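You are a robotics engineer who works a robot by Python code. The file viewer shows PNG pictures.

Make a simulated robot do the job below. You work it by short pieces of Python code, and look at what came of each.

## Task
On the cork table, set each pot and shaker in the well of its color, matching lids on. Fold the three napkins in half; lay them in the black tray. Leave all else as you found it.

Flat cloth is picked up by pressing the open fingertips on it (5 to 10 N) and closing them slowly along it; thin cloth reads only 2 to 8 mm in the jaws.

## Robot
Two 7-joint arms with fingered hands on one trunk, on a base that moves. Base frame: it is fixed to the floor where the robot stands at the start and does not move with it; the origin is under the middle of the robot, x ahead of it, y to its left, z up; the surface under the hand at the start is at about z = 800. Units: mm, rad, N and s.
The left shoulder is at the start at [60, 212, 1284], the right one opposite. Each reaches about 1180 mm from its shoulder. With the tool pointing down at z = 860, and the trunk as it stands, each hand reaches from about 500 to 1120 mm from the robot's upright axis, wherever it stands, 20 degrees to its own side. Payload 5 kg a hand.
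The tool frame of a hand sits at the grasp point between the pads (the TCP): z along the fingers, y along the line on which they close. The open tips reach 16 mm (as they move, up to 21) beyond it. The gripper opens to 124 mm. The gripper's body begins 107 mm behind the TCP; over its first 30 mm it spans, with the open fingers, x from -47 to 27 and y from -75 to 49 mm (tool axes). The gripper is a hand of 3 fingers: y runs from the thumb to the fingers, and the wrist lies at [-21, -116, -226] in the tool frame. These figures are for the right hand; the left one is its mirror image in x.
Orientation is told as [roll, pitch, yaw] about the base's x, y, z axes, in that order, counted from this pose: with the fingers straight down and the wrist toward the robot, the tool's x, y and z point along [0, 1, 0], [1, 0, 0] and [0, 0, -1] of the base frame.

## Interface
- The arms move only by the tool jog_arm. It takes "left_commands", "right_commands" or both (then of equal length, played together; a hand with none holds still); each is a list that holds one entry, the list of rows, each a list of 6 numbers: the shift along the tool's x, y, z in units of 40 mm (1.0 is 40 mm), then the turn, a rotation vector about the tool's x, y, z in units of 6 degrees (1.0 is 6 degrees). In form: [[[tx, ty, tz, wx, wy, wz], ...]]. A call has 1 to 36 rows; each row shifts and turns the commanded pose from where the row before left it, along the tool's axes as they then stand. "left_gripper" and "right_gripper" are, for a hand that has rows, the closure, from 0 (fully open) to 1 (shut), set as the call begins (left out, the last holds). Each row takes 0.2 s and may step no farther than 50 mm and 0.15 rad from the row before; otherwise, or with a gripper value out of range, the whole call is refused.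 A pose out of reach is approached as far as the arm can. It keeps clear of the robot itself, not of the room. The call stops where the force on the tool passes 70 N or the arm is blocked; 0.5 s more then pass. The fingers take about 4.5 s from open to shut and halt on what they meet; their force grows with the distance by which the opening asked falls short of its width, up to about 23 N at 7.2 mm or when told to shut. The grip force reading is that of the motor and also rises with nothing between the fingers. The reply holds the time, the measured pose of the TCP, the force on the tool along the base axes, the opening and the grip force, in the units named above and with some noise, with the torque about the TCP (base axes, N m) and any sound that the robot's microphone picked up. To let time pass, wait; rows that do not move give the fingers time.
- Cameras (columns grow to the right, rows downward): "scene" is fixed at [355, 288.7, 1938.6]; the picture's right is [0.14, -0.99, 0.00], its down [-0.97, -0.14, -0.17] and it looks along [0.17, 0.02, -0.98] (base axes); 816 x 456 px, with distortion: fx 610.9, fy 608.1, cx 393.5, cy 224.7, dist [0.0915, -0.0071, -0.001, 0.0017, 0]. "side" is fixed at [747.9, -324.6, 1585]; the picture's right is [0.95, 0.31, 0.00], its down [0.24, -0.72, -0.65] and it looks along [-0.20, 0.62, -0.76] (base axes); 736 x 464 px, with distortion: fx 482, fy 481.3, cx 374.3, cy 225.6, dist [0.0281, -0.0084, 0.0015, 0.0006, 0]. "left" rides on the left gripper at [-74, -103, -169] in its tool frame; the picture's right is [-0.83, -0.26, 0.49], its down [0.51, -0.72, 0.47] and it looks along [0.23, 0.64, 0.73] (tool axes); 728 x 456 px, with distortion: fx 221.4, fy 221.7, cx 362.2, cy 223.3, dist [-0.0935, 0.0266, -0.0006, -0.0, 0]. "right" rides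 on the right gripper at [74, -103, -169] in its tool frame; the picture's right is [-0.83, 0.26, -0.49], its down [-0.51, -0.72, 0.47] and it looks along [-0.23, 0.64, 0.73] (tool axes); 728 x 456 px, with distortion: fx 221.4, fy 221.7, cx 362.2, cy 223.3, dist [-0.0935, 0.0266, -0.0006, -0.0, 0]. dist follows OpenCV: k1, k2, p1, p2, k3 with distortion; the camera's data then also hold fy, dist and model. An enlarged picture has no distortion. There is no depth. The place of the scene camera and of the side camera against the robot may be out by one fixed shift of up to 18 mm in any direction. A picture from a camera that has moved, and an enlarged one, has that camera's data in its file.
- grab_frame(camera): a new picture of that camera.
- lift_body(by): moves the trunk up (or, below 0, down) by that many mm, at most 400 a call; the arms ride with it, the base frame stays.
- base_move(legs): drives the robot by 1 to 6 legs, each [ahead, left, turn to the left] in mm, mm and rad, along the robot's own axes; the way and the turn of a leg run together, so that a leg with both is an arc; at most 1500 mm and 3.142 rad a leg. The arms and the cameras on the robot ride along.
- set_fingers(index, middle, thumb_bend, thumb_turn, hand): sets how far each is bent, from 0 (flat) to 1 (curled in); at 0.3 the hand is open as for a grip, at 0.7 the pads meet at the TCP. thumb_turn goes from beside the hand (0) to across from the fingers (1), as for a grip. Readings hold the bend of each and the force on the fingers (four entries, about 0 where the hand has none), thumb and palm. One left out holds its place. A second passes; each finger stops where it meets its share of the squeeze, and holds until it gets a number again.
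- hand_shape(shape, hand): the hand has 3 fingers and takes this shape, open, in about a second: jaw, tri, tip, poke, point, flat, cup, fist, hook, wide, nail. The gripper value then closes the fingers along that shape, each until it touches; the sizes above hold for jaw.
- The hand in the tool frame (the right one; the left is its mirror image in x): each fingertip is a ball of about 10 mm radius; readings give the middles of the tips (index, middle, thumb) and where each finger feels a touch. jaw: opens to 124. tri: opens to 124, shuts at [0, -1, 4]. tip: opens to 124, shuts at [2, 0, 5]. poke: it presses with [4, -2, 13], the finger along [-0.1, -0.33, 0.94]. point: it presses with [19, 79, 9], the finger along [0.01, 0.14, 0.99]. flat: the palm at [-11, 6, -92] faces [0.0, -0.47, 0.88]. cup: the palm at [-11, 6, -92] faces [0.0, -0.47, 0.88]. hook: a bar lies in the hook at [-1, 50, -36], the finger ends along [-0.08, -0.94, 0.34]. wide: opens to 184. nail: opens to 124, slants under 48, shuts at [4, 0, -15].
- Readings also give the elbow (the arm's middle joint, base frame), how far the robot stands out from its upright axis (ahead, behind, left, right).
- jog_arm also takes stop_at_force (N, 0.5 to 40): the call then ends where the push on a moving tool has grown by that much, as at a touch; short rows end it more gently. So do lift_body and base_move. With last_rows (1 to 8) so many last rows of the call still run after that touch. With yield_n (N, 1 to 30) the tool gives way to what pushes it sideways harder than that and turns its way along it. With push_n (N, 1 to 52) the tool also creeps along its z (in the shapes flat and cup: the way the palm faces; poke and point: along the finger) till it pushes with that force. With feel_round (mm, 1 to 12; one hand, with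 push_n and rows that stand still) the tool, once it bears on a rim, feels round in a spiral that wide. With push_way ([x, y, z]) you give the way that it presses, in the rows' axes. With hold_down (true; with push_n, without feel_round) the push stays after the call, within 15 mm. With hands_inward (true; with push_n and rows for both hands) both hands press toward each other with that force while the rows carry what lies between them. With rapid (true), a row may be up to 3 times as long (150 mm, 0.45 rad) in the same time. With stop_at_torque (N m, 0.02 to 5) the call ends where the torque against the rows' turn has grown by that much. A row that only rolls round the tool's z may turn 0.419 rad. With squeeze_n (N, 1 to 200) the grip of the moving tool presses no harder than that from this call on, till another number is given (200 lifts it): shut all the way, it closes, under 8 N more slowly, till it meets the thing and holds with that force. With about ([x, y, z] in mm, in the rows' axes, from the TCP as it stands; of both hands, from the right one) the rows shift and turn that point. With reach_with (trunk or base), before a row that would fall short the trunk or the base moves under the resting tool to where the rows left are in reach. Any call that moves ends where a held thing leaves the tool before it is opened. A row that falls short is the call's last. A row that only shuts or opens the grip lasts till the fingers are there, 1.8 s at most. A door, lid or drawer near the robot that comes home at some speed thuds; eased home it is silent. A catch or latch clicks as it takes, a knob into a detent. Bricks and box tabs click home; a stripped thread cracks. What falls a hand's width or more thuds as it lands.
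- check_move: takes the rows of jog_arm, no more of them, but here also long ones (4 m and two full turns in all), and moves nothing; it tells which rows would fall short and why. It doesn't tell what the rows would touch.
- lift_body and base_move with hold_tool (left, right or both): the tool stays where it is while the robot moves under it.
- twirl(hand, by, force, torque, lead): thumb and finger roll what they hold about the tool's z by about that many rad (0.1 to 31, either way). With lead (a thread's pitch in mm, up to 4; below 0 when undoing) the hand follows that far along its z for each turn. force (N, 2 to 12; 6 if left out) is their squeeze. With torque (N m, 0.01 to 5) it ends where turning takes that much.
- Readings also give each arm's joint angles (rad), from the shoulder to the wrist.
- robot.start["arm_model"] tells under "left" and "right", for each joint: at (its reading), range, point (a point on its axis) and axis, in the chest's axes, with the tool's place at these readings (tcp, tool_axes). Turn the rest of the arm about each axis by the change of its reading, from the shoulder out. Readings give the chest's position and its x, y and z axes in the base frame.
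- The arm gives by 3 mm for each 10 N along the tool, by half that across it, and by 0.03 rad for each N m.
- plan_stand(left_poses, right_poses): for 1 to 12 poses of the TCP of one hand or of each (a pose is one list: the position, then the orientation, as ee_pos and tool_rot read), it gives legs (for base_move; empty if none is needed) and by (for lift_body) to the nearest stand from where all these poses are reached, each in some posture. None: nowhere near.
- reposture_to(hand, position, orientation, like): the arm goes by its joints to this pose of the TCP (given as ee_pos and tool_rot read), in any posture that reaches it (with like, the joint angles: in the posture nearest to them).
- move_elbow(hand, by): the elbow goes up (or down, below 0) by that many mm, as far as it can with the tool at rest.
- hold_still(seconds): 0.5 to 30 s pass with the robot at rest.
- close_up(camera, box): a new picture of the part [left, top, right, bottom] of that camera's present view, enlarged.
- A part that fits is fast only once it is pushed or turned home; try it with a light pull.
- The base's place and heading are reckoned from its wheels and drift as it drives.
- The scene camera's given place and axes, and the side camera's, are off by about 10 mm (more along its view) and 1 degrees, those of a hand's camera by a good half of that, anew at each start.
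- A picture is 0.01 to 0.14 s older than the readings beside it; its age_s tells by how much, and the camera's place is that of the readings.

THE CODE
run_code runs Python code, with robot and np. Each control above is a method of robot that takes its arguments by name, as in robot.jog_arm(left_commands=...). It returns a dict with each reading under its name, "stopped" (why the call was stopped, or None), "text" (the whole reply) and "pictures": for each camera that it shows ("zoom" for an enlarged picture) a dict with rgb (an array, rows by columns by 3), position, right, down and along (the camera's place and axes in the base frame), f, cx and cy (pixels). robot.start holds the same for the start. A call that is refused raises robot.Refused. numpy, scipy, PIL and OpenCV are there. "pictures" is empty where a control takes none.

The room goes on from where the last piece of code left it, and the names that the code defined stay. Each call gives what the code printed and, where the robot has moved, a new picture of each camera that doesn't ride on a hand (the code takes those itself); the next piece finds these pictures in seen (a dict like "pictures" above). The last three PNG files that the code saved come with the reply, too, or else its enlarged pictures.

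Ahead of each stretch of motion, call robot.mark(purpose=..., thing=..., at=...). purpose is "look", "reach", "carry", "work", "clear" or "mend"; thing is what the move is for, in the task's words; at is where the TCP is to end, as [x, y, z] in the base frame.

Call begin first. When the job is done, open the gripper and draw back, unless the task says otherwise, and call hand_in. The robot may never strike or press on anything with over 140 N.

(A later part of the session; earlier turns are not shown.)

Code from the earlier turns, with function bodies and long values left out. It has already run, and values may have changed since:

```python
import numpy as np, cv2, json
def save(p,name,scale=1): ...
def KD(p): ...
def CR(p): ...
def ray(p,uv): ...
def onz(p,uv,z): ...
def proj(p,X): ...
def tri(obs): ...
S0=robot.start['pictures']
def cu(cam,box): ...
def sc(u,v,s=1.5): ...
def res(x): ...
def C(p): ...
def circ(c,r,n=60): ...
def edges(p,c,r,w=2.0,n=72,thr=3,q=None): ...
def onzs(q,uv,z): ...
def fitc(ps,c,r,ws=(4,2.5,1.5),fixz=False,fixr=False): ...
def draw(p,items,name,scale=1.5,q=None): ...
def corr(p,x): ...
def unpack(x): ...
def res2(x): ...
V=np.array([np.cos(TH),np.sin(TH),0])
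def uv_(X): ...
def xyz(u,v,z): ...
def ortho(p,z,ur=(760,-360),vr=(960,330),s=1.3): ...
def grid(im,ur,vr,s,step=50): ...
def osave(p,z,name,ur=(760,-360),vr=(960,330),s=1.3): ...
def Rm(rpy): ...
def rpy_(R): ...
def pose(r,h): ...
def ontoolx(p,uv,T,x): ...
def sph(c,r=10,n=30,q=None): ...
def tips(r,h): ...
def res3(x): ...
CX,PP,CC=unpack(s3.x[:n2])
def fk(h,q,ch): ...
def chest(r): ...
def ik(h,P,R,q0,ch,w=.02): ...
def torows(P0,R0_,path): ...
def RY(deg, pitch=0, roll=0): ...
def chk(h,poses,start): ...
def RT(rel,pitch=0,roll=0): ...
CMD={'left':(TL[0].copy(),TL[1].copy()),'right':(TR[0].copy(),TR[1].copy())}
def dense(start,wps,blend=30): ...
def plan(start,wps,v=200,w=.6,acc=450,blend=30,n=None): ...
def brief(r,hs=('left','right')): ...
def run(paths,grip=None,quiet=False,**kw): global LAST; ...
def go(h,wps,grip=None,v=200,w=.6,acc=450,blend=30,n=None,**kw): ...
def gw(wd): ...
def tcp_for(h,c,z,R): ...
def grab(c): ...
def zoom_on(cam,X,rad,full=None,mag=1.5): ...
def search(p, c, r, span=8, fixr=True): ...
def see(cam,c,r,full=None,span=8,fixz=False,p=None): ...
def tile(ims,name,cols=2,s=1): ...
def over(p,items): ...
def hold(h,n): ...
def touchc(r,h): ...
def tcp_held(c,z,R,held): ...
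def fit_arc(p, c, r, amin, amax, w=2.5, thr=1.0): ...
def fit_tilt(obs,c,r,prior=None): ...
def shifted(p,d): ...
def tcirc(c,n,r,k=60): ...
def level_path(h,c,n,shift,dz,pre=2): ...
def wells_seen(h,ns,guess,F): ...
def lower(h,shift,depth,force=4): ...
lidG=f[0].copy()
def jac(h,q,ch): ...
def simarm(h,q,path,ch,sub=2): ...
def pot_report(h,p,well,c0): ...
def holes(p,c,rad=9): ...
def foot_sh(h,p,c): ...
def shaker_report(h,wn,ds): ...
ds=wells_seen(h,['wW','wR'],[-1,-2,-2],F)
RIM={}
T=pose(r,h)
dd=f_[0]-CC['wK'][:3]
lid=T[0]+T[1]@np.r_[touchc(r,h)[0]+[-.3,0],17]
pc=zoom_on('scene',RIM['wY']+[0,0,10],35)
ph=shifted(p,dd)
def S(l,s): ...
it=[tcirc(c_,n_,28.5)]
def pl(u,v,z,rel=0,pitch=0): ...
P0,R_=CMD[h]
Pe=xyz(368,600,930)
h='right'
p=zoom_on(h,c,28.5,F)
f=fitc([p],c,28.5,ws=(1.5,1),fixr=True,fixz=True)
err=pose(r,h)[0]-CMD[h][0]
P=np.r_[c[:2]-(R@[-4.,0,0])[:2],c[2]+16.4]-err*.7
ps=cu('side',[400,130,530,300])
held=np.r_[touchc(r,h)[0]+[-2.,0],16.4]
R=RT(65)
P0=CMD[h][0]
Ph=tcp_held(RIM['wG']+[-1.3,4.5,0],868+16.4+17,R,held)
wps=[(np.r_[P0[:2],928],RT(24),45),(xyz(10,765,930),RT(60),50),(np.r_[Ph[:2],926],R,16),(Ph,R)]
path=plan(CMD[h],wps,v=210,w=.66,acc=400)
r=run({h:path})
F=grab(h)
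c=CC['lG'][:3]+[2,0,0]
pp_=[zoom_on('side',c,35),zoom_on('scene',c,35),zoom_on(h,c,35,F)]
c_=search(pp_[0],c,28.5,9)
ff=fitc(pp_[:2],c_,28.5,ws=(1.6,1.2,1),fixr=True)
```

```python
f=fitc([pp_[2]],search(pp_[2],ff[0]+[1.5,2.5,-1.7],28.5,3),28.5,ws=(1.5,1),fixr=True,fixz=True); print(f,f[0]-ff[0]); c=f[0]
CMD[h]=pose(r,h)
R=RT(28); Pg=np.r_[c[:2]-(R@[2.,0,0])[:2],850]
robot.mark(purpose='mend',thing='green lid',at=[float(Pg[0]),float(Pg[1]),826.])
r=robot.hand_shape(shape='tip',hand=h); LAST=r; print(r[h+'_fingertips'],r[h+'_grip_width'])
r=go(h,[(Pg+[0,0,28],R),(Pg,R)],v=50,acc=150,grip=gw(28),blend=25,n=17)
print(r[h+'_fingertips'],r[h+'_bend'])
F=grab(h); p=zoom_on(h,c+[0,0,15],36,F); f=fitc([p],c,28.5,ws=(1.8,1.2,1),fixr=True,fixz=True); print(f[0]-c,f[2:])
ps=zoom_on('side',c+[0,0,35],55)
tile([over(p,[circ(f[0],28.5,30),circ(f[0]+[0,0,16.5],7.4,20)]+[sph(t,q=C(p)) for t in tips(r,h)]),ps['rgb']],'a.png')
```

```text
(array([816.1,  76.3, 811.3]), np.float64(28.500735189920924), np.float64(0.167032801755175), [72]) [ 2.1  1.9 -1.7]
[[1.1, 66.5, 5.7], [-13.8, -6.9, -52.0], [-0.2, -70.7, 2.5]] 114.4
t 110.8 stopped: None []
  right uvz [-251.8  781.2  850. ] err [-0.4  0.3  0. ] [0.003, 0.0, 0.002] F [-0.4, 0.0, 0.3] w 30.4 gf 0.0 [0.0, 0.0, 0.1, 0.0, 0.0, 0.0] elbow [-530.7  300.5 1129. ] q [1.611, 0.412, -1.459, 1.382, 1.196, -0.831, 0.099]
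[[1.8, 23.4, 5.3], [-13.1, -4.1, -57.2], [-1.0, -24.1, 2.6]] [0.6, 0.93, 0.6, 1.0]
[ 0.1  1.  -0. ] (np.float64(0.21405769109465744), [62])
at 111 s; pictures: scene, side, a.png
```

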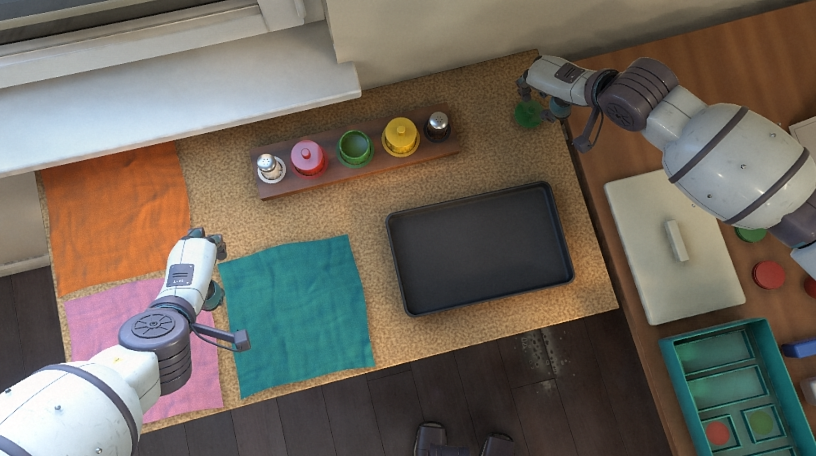

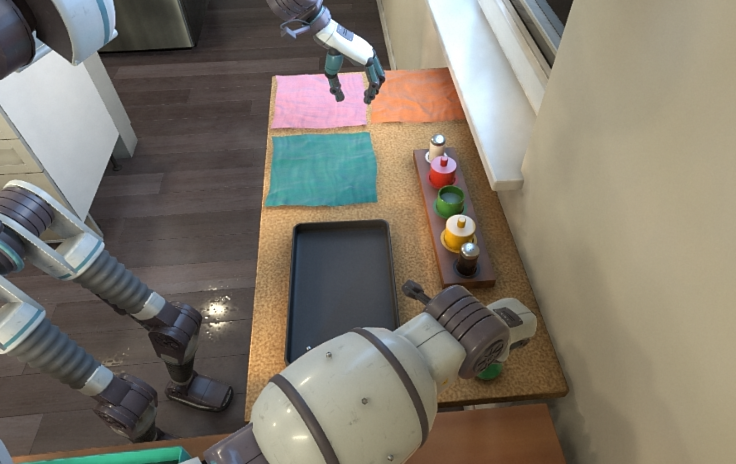

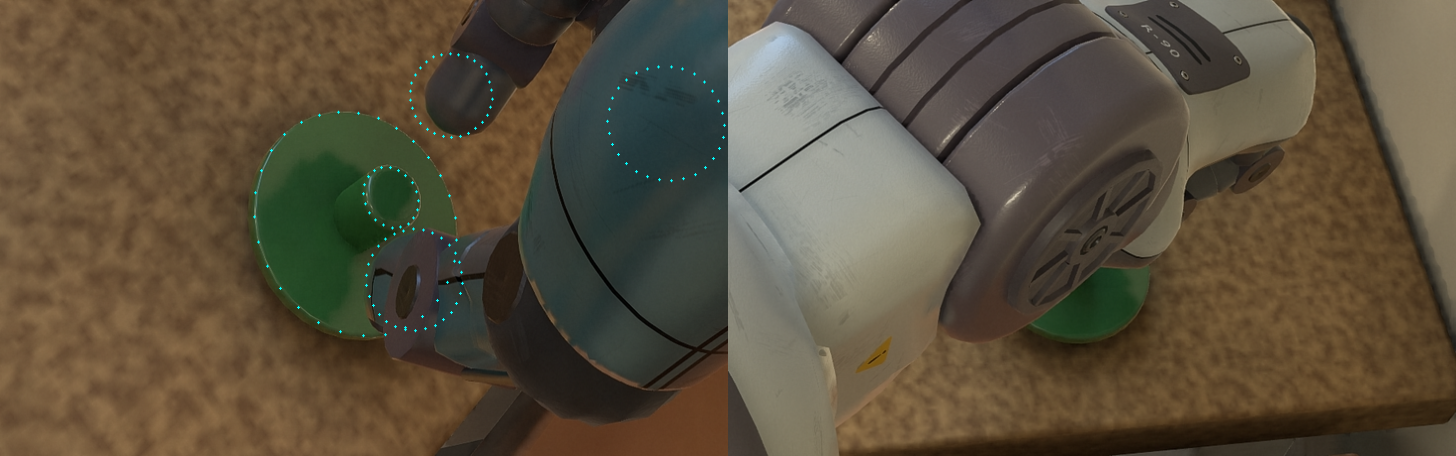

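```python
c=(f[0]+c)/2+[0,.2,0]; R=CMD[h][1]; err=pose(r,h)[0]-CMD[h][0]
P=np.r_[c[:2]-(R@[-.3,-.3,0])[:2],c[2]+14.6]-err*.7
r=go(h,[(np.r_[P[:2],843],R),(P,R)],v=60,acc=200,blend=6)
r=run({h:hold(h,5)},grip=1,squeeze_n=8)
print(r[h+'_fingertips'],r.get(h+'_touch'))
T=pose(r,h);F=grab(h); p=zoom_on(h,c+[0,0,8],30,F); save(over(p,[circ(c,28.5,30)]),'a.png',1.4)
```

```text
t 111.9 stopped: None []
  right uvz [-248.7  781.   826.6] err [-0.4  0.9  0.7] [0.005, 0.001, 0.002] F [-0.4, 0.1, 1.9] w 30.4 gf 0.0 [1.8, 0.0, 0.0, 0.0, 0.0, 0.0] elbow [-524.9  299.8 1115.9] q [1.581, 0.4, -1.463, 1.36, 1.178, -0.805, 0.091]
t 114.6 stopped: None []
  right uvz [-248.7  781.1  826.7] err [-0.3  1.   0.8] [0.004, 0.002, 0.002] F [0.0, 0.3, 2.7] w 12.9 gf 7.5 [7.9, 0.0, 0.1, 0.0, 6.2, 0.0] elbow [-524.9  299.8 1115.9] q [1.583, 0.4, -1.463, 1.36, 1.178, -0.806, 0.091]
[[3.0, 10.4, 5.3], [-12.7, -3.7, -70.0], [0.2, -20.6, 3.2]] [[2.7, 5.1, 6.2], None, [1.4, -11.3, 2.4]]
at 115 s; pictures: scene, side, a.png
```

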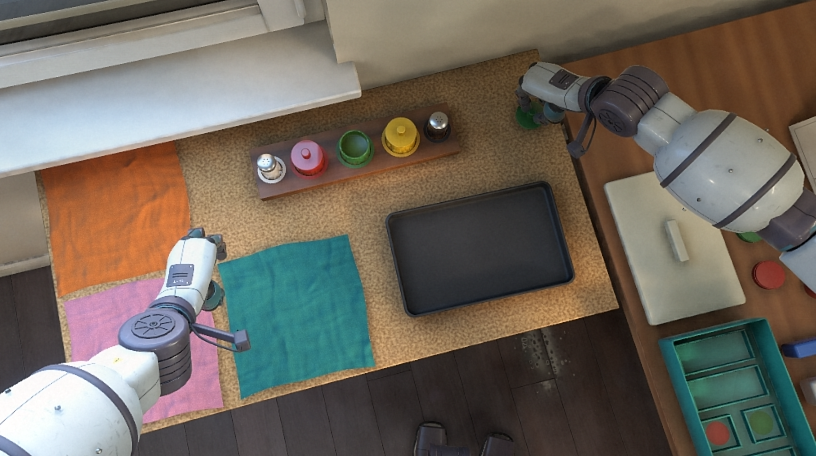

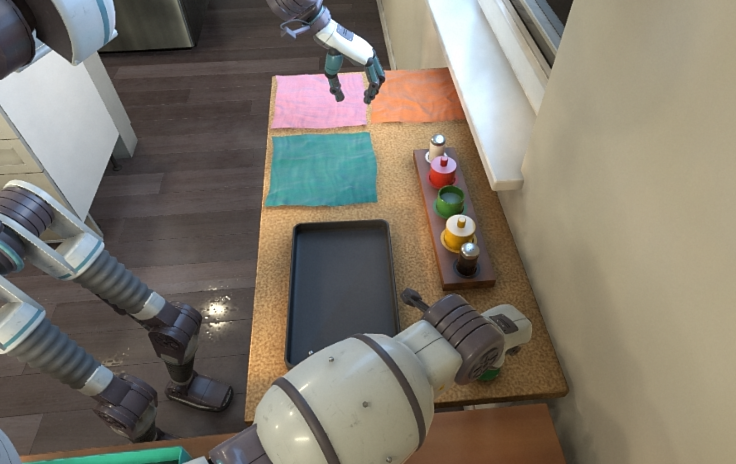

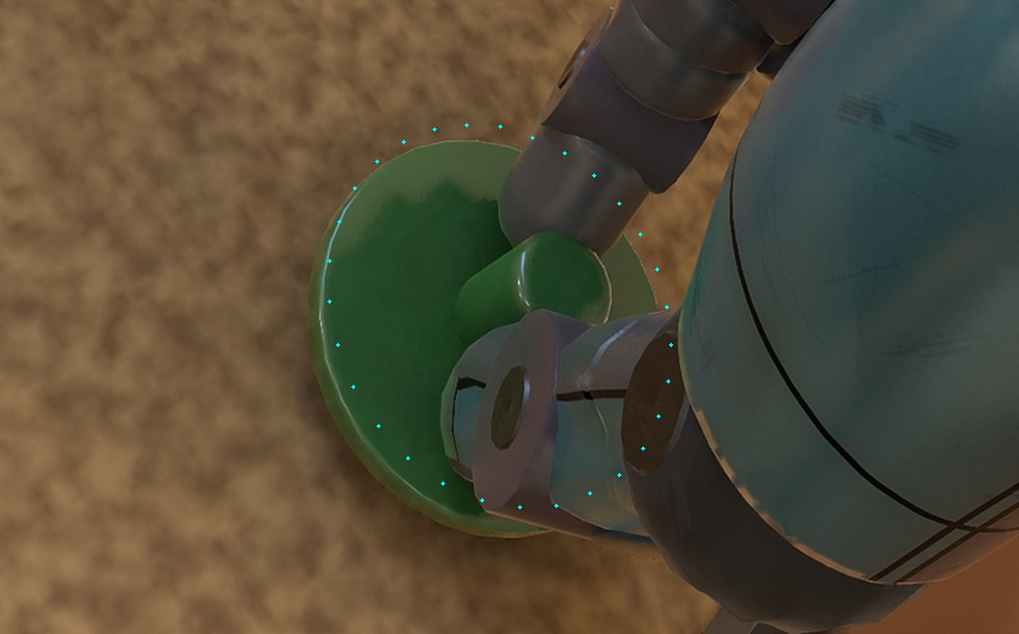

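```python
held=np.array([.6,-3.8,15.])
R=RT(65); P0=CMD[h][0]; Ph=tcp_held(RIM['wG']+[-1.3,4.5,0],868+15+17,R,held)
wps=[(np.r_[P0[:2],926],RT(30),45),(xyz(10,768,928),RT(60),50),(np.r_[Ph[:2],924],R,16),(Ph,R)]
path=plan(CMD[h],wps,v=170,w=.55,acc=200); print(len(path),chk(h,path+[(Ph-[0,0,16],R)],CMD[h])['text'])
robot.mark(purpose='carry',thing='green lid',at=[float(Ph[0]),float(Ph[1]),886.])
r=run({h:path}); print(r.get(h+'_touch'),r[h+'_fingertips'])
T=pose(r,h);F=grab(h)
if not r['stopped']:
    ds=wells_seen(h,['wY','wR'],[-1.3,4.5,0],F); dd=(ds['wY']+ds['wR'])/2
    p=zoom_on(h,RIM['wG']+dd+[0,0,8],36,F,mag=1.5)
    lid=T[0]+T[1]@held
    print('lid-pot',uv_(lid-dd-RIM['wG']))
    ps=zoom_on('side',RIM['wG']+[0,0,10],35); pc=zoom_on('scene',RIM['wG']+[0,0,10],35)
    it=[circ(lid-dd,28.5,24),circ(RIM['wG'],24.8,24)]
    ph=shifted(p,dd)
    save(over(ph,it),'a.png',1.7); save(over(ps,it),'b.png',1.5); save(over(pc,it),'c.png',1.5)
```

```text
18 every row is in reach
right fingertips at the last pose, as now bent (base frame): [[681.0, 414.0, 879.0], [697.0, 398.0, 954.0], [683.0, 383.0, 881.0]]
t 118.7 stopped: None []
  right uvz [102.4 787.  898.9] err [-1.   1.1 -1.1] [0.0, 0.003, -0.002] F [-0.3, 0.2, -0.5] w 12.9 gf 7.7 [6.0, 0.1, 0.1, 0.0, 5.9, 0.1] elbow [-303.5  425.9 1156.1] q [1.688, -0.134, -1.51, 1.07, 1.531, -0.92, -0.424]
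[[2.5, 3.8, 5.4], None, [0.6, -10.8, 3.1]] [[3.0, 10.4, 5.3], [-12.3, -1.8, -70.8], [0.2, -20.6, 3.2]]
wY diff [-0.8  4.7  0.5] 0.04 [48]
wR diff [-1.1  4.6 -0.4] 0.05 [52]
lid-pot [ 1.4 -0.9 15.9]
at 119 s; pictures: scene, side, a.png, b.png, c.png
```

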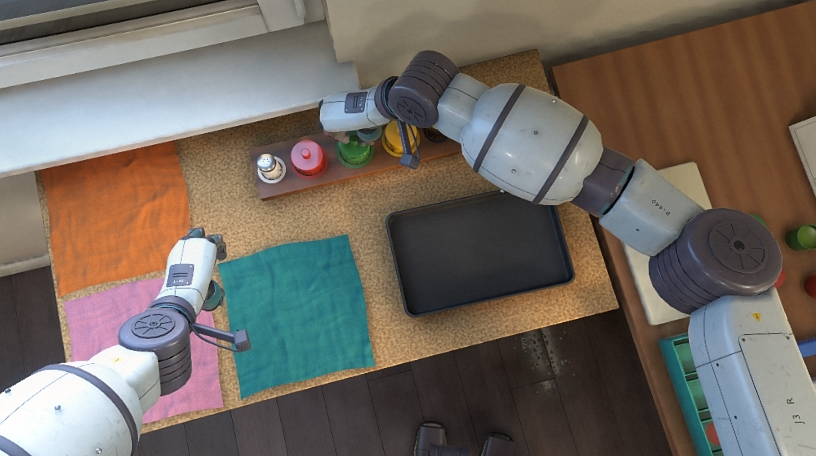

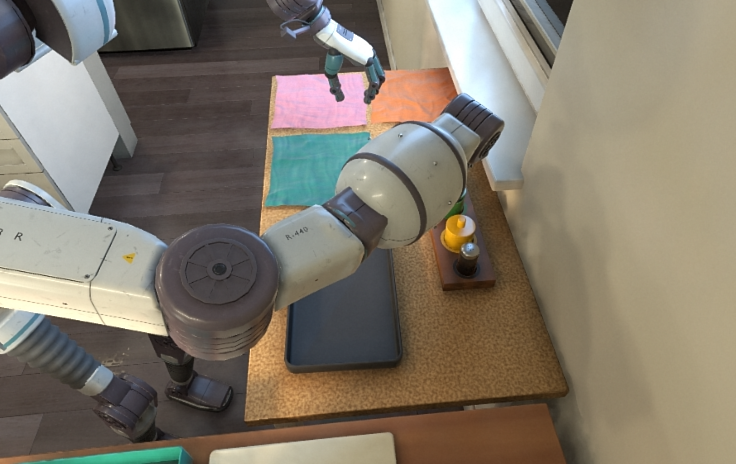

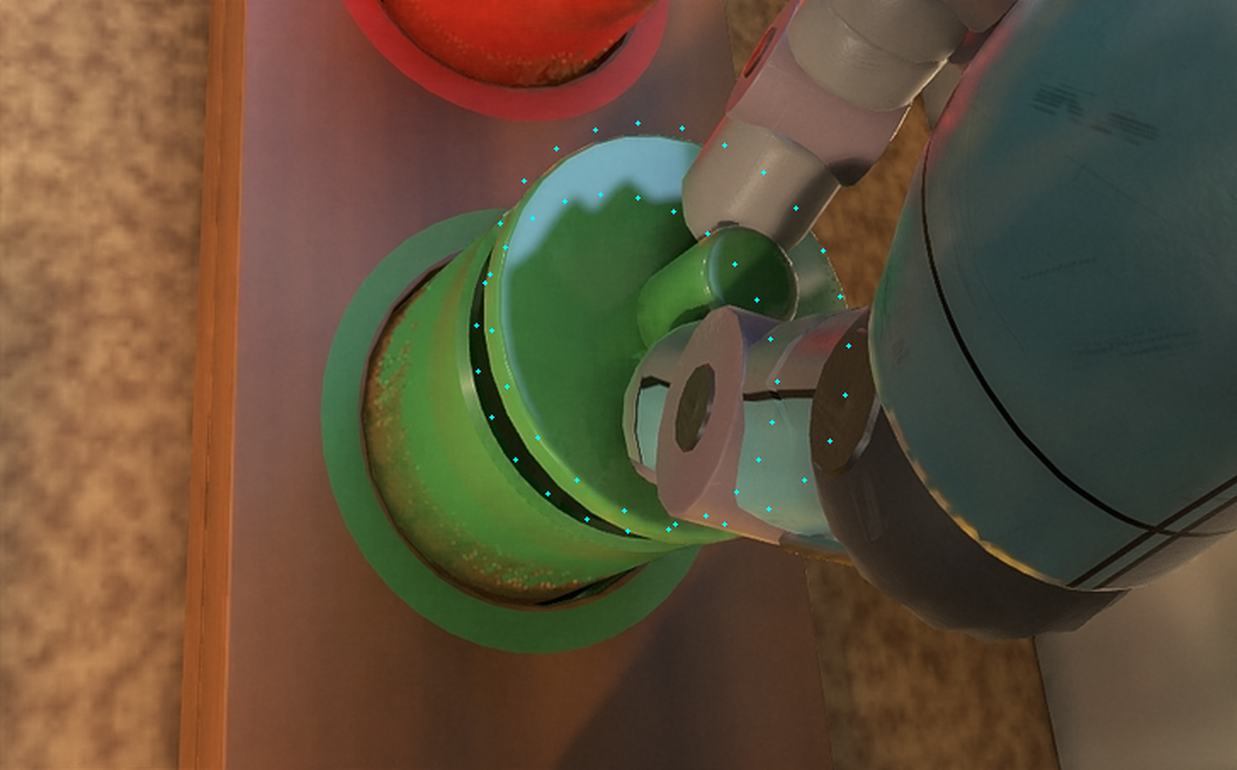

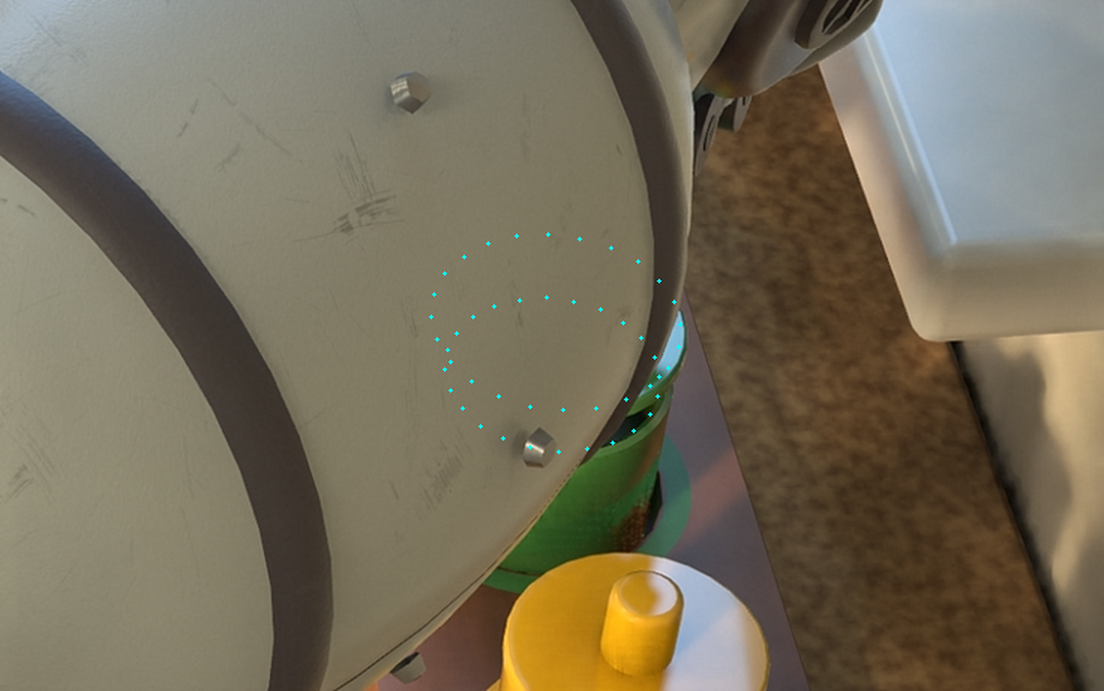

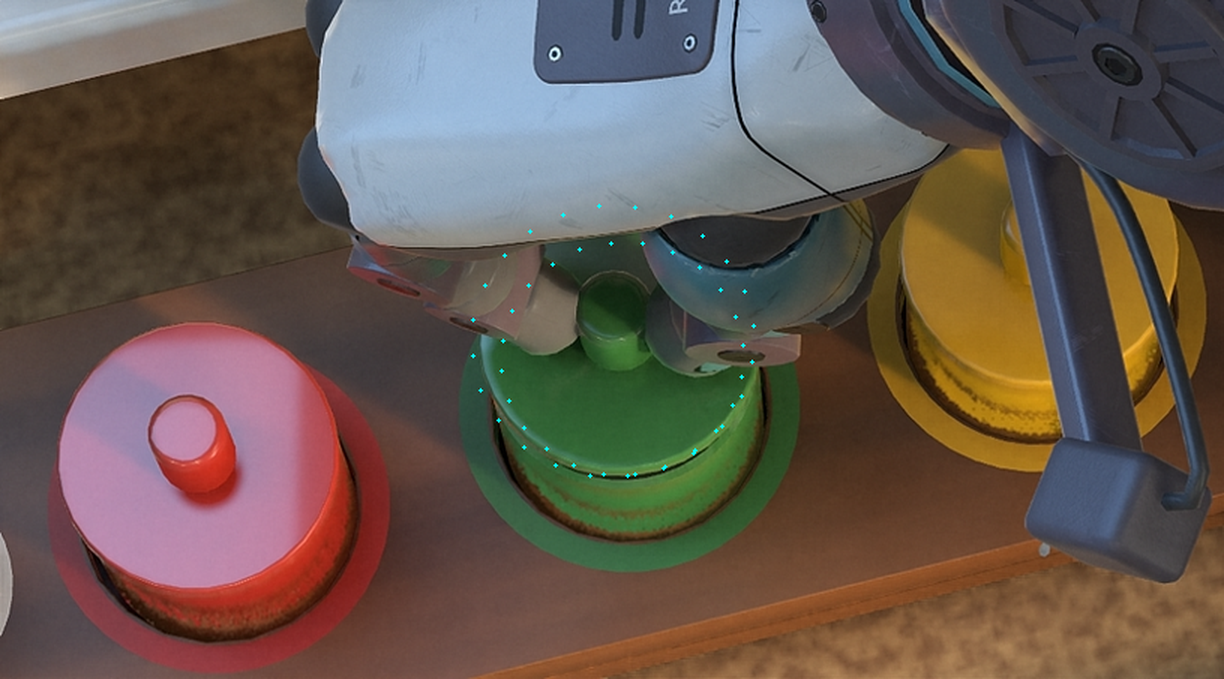

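```python
top=S([(700,143),(660,136),(615,138),(570,155),(535,185),(511,230),(501,285),(504,340),(520,395),(548,445),(590,487),(635,514),(812,233),(835,270),(845,303)],1.7)
low=S([(500,228),(487,275),(487,330),(497,385),(520,440),(560,490),(610,525),(660,541),(710,544)],1.7)
t1=S([(483,345),(490,385),(510,420),(545,450),(590,466),(635,467),(680,455),(720,428),(748,392),(757,370)],1.5)
l1=S([(500,415),(530,449),(570,470),(615,478),(660,472),(700,452),(735,420)],1.5)
t2=S([(680,311),(686,335),(681,358),(660,382),(640,395)],1.5); l2=S([(680,375),(660,397),(632,413)],1.5)
c_,n_,e_=fit_tilt([(ph,top,0),(ph,low,-3.2),(pc,t1,0),(pc,l1,-3.2),(ps,t2,0),(ps,l2,-3.2)],lid-dd,28.5)
print(uv_(c_-RIM['wG']),np.degrees(uv_(n_))[:2],e_,T[1].T@(c_+dd-T[0]))
print('pot in hand cam',uv_(fit_arc(ph,RIM['wG'],24.8,-50,20,w=1.4)[0]-RIM['wG']))
print('knob top',uv_(tri([(C(ph),sc(752,271,1.7)),(C(pc),sc(611,303))])[0]-RIM['wG']))
it=[tcirc(c_,n_,28.5)]; tile([over(x,it) for x in (ph,pc)],'a.png')
```

```text
[-0.5 -0.3 16.7] [1.4 1. ] 0.34239354667969835 [-0.7 -5.3 14.1]
pot in hand cam [ 0.2 -1.   0. ]
knob top [ 0.8  0.2 34.8]
at 119 s; pictures: a.png
```

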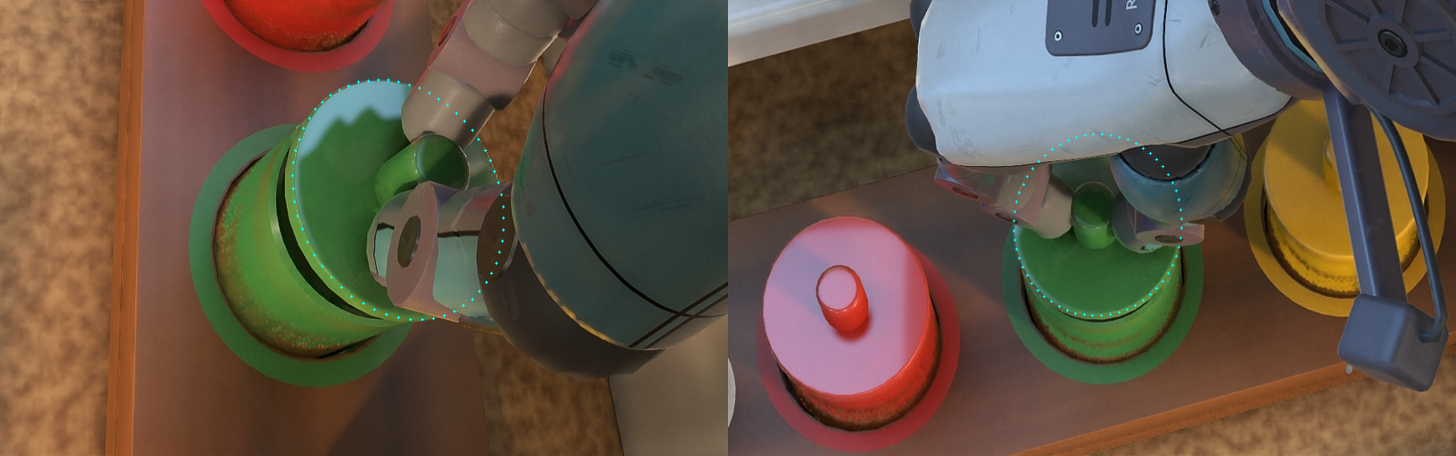

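```python
path=level_path(h,c_+dd,n_,xyz(.4,0,0),[1.5,4,6.5,9,11,13,15,16.5,18,19.5])
z0=pose(r,h)[0][2]
r=run({h:path},stop_at_force=5)
print('down',z0-pose(r,h)[0][2],r[h+'_touch'],r[h+'_torque'])
F=grab(h);p=zoom_on(h,RIM['wG']+dd+[0,0,3],36,F,mag=1.5); pc=zoom_on('scene',RIM['wG']+[0,0,10],35)
tile([over(x,[circ(RIM['wG']+[0,0,3.3],28.5,30)]) for x in (shifted(p,dd),pc)]+[p['rgb'],zoom_on('side',RIM['wG']+[0,0,10],35)['rgb']],'a.png')
```

```text
t 121.1 stopped: stopped in row 9 (right hand): the force on the tool changed by as much as was asked; the commanded pose now lies on the row's line, as far along as the tool got []
  right uvz [101.8 787.2 886.7] err [-0.3  0.7  6.1] [-0.004, 0.001, -0.002] F [-0.4, 0.3, 0.4] w 13.3 gf 8.0 [6.2, 0.1, 0.0, 0.0, 6.8, 0.1] elbow [-307.2  421.2 1144.1] q [1.66, -0.124, -1.503, 1.077, 1.515, -0.888, -0.438]
down 12.199999999999932 [[2.9, 3.7, 5.4], None, [1.0, -12.4, 4.7]] [-0.07, -0.05, -0.02]
at 121 s; pictures: scene, side, a.png
```

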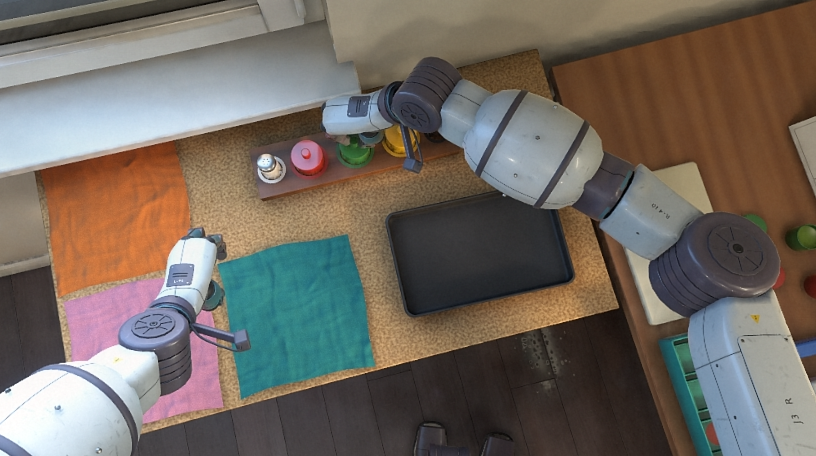

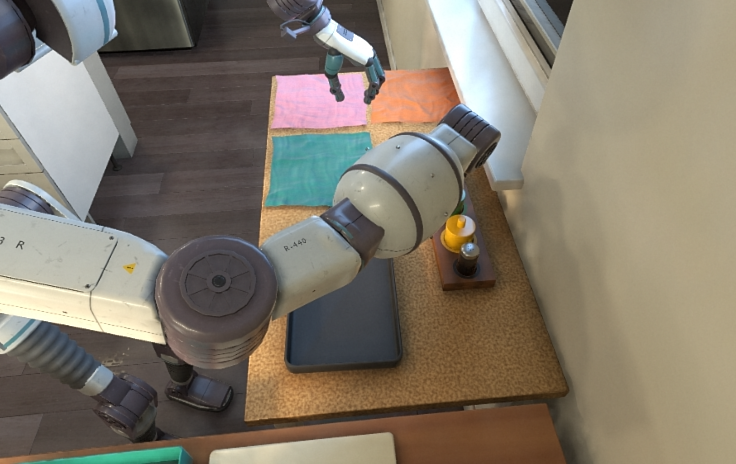

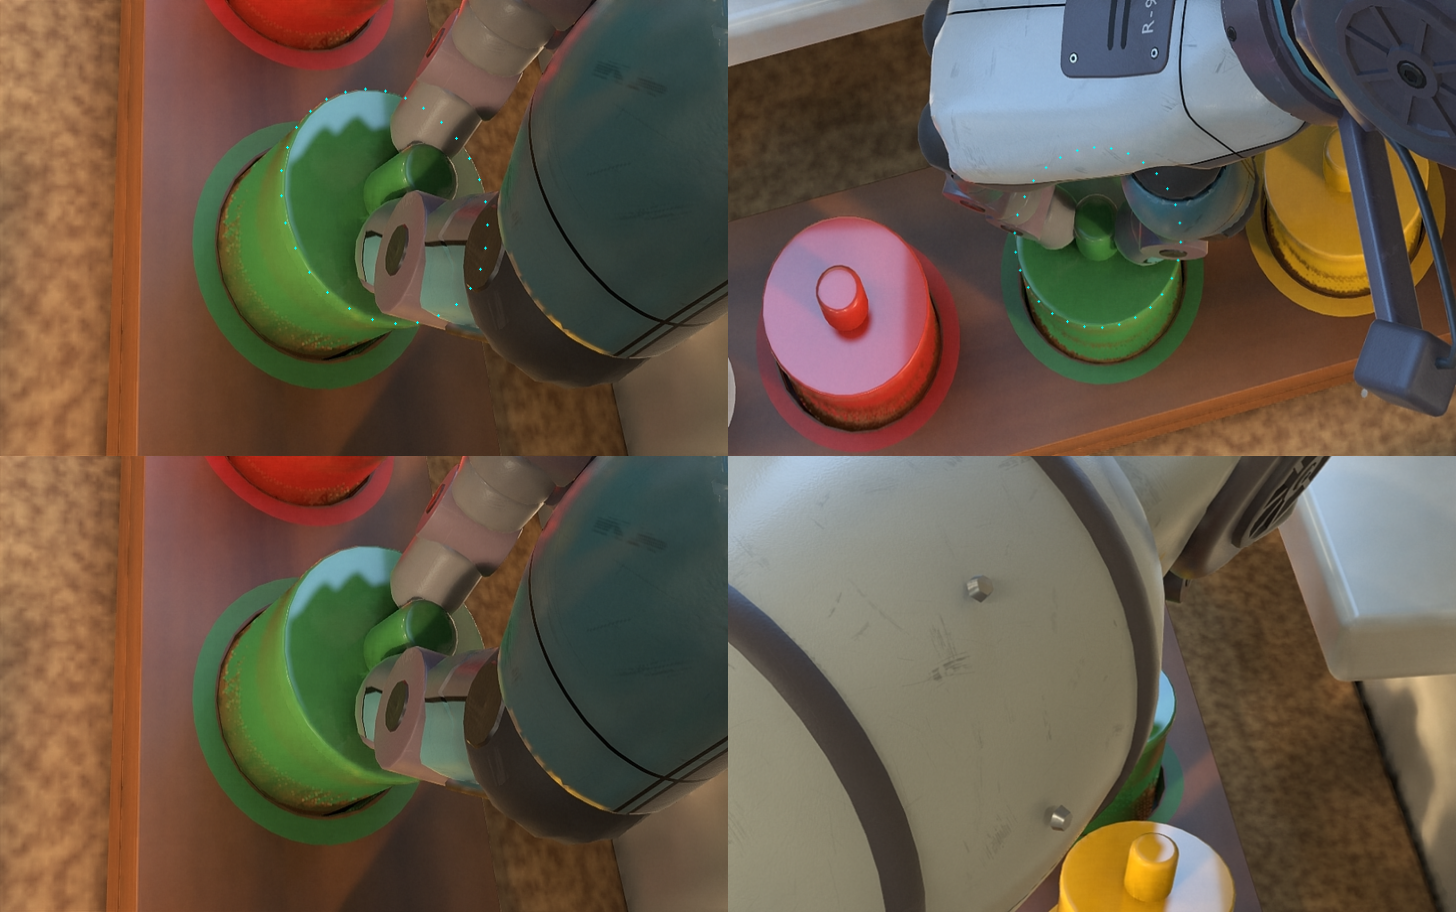

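```python
P0,R_=CMD[h]; Pe=xyz(130,620,935)
path=plan(CMD[h],[(P0+[0,0,38],R_,14),(xyz(110,730,935),RT(50),50),(Pe,RT(8))],v=200,w=.66,acc=450); print(len(path),chk(h,path,CMD[h])['text'])
robot.mark(purpose='clear',thing='green lid',at=[float(a) for a in Pe])
r=run({h:hold(h,1)},grip=gw(28))
r=run({h:path})
ps=cu('side',[400,130,530,300]);ps['cam']='side'; save(ps,'b.png',1.5)
pc=cu('scene',[240,95,470,205]);pc['cam']='scene'; save(pc,'a.png',1.5)
```

```text
11 every row is in reach
right fingertips at the last pose, as now bent (base frame): [[527.0, 371.0, 930.0], [523.0, 351.0, 1006.0], [501.0, 353.0, 932.0]]
t 122.8 stopped: None []
  right uvz [101.8 787.1 886.7] err [-0.1 -0.1  0. ] [-0.002, 0.0, -0.002] F [-0.3, 0.0, 0.1] w 31.9 gf 0.0 [0.1, 0.0, 0.0, 0.0, 0.4, 0.0] elbow [-308.1  420.7 1144. ] q [1.66, -0.122, -1.503, 1.079, 1.515, -0.888, -0.438]
t 125.6 stopped: None []
  right uvz [130.1 620.2 934.5] err [ 0.1  0.2 -0.5] [0.001, -0.002, -0.002] F [-0.3, -0.1, -0.4] w 29.6 gf 0.0 [0.1, 0.0, 0.0, 0.1, 0.1, 0.0] elbow [-340.9  418.7 1163.1] q [1.71, -0.056, -1.628, 1.787, 0.681, -1.424, 1.353]
at 126 s; pictures: scene, side, b.png, a.png
```

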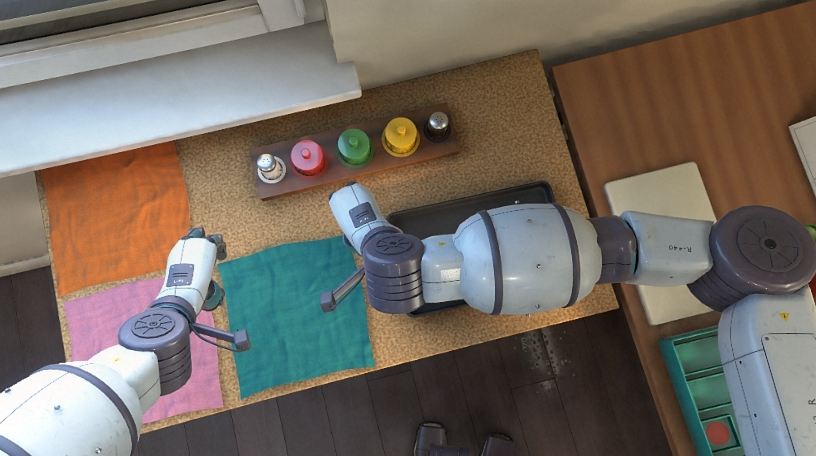

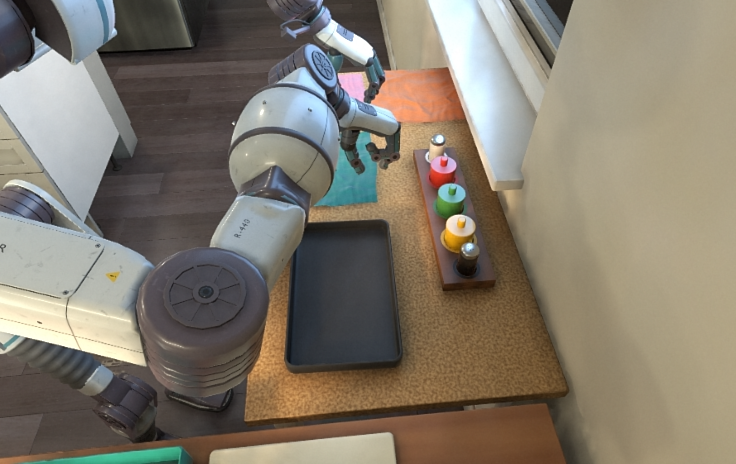

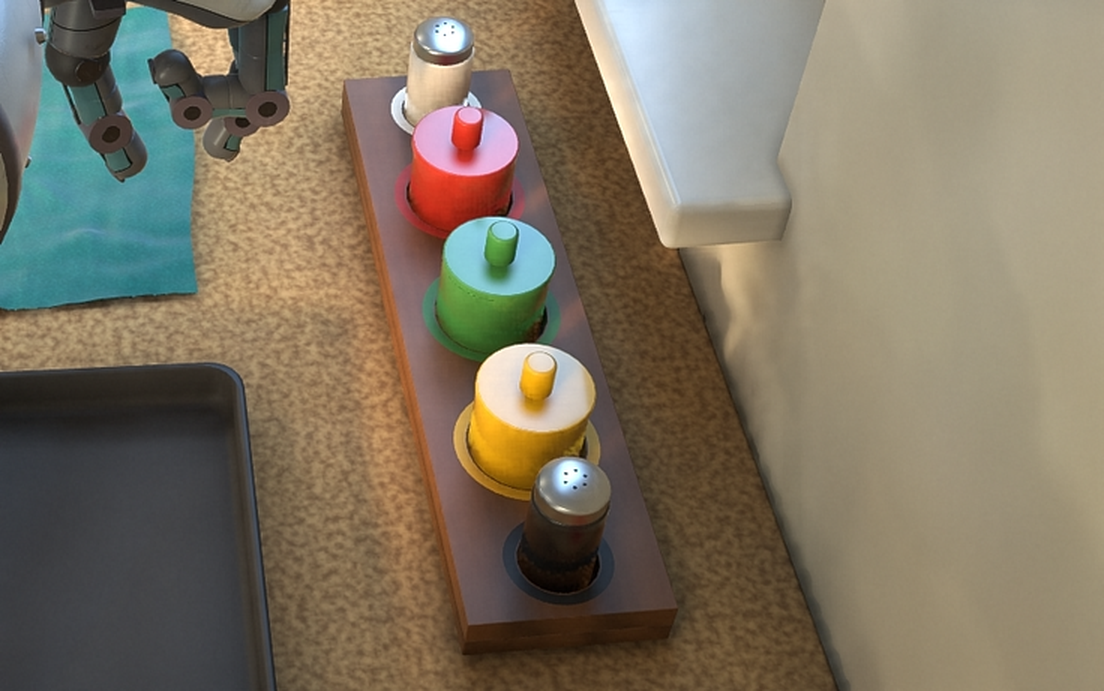

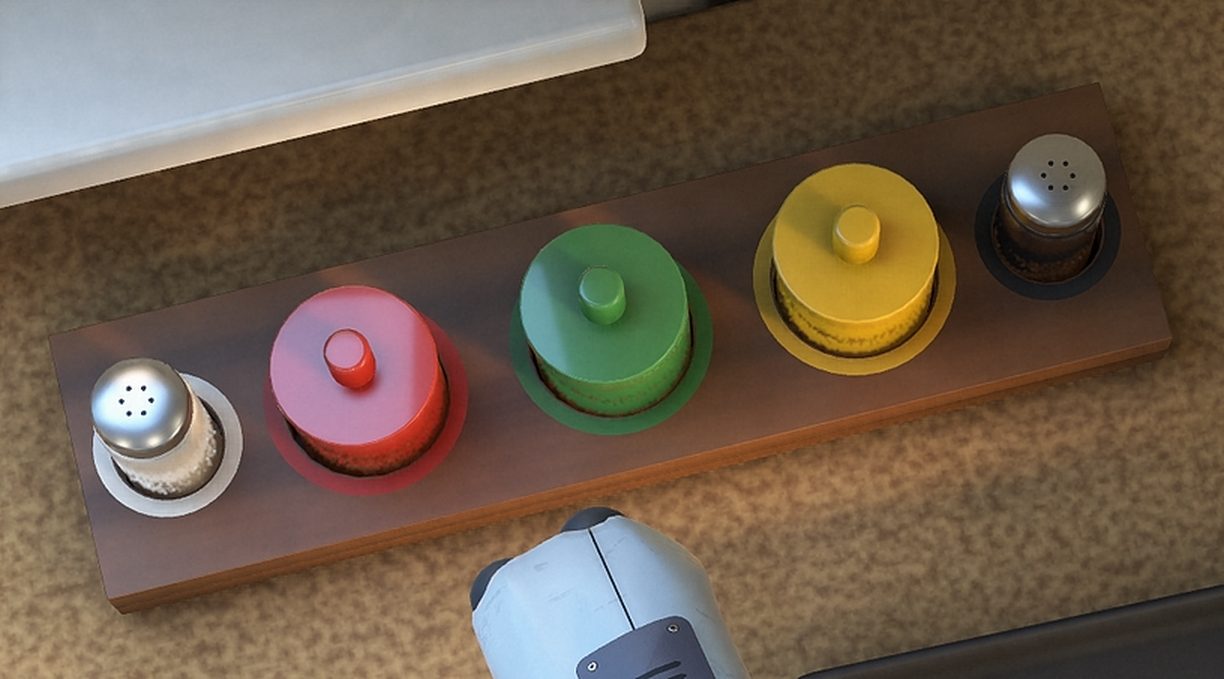

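```python
for n,a,b in [('wW',(136,401),(445,28)),('wR',(346,349),(467,116)),('wG',(601,286),(503,232)),('wY',(857,226),(540,362)),('wK',(1058,175),(575,479))]:
    X,e=tri([(C(pc),sc(*a)),(C(ps),sc(*b))]); print(n,uv_(X-CC[n][:3]),np.round(e,1))
for n in ['wR','wG','wY']:
    c_=CC[n][:3]+[0,0,40.7]-V*1.2; pp_=[zoom_on('scene',c_,30),zoom_on('side',c_,30)]
    ff=fitc(pp_,c_,28.4,ws=(1.2,1,.8),fixr=True); print(n,uv_(ff[0]-CC[n][:3]),ff[2:])
ZT=802.5
FL=grab('left');FR=grab('right'); FS=grab('scene');FD=grab('side')
osave(S0['scene'],ZT,'a.png',ur=(720,-320),vr=(930,350),s=1.4)
osave(FS,ZT,'b.png',ur=(720,-320),vr=(930,350),s=1.4)
osave(FD,ZT,'c.png',ur=(720,-320),vr=(930,350),s=1.4)
```

```text
wW [-0.4 -1.2 60.4] [0.1 0.1]
wR [-0.9 -1.5 59.1] [0.9 0.9]
wG [ 0.3 -0.5 58.8] [0.4 0.4]
wY [ 0.7 -1.3 59.9] [0.1 0.1]
wK [ 1.6 -0.5 59.8] [0.2 0.2]
wR [-1.2 -1.6 41.8] (np.float64(0.15377105974455674), [61, 51])
wG [ 0.4 -0.8 41.4] (np.float64(0.12428492714277439), [56, 50])
wY [ 0.6 -1.  41.3] (np.float64(0.14475539337701449), [65, 51])
at 126 s; pictures: a.png, b.png, c.png
```

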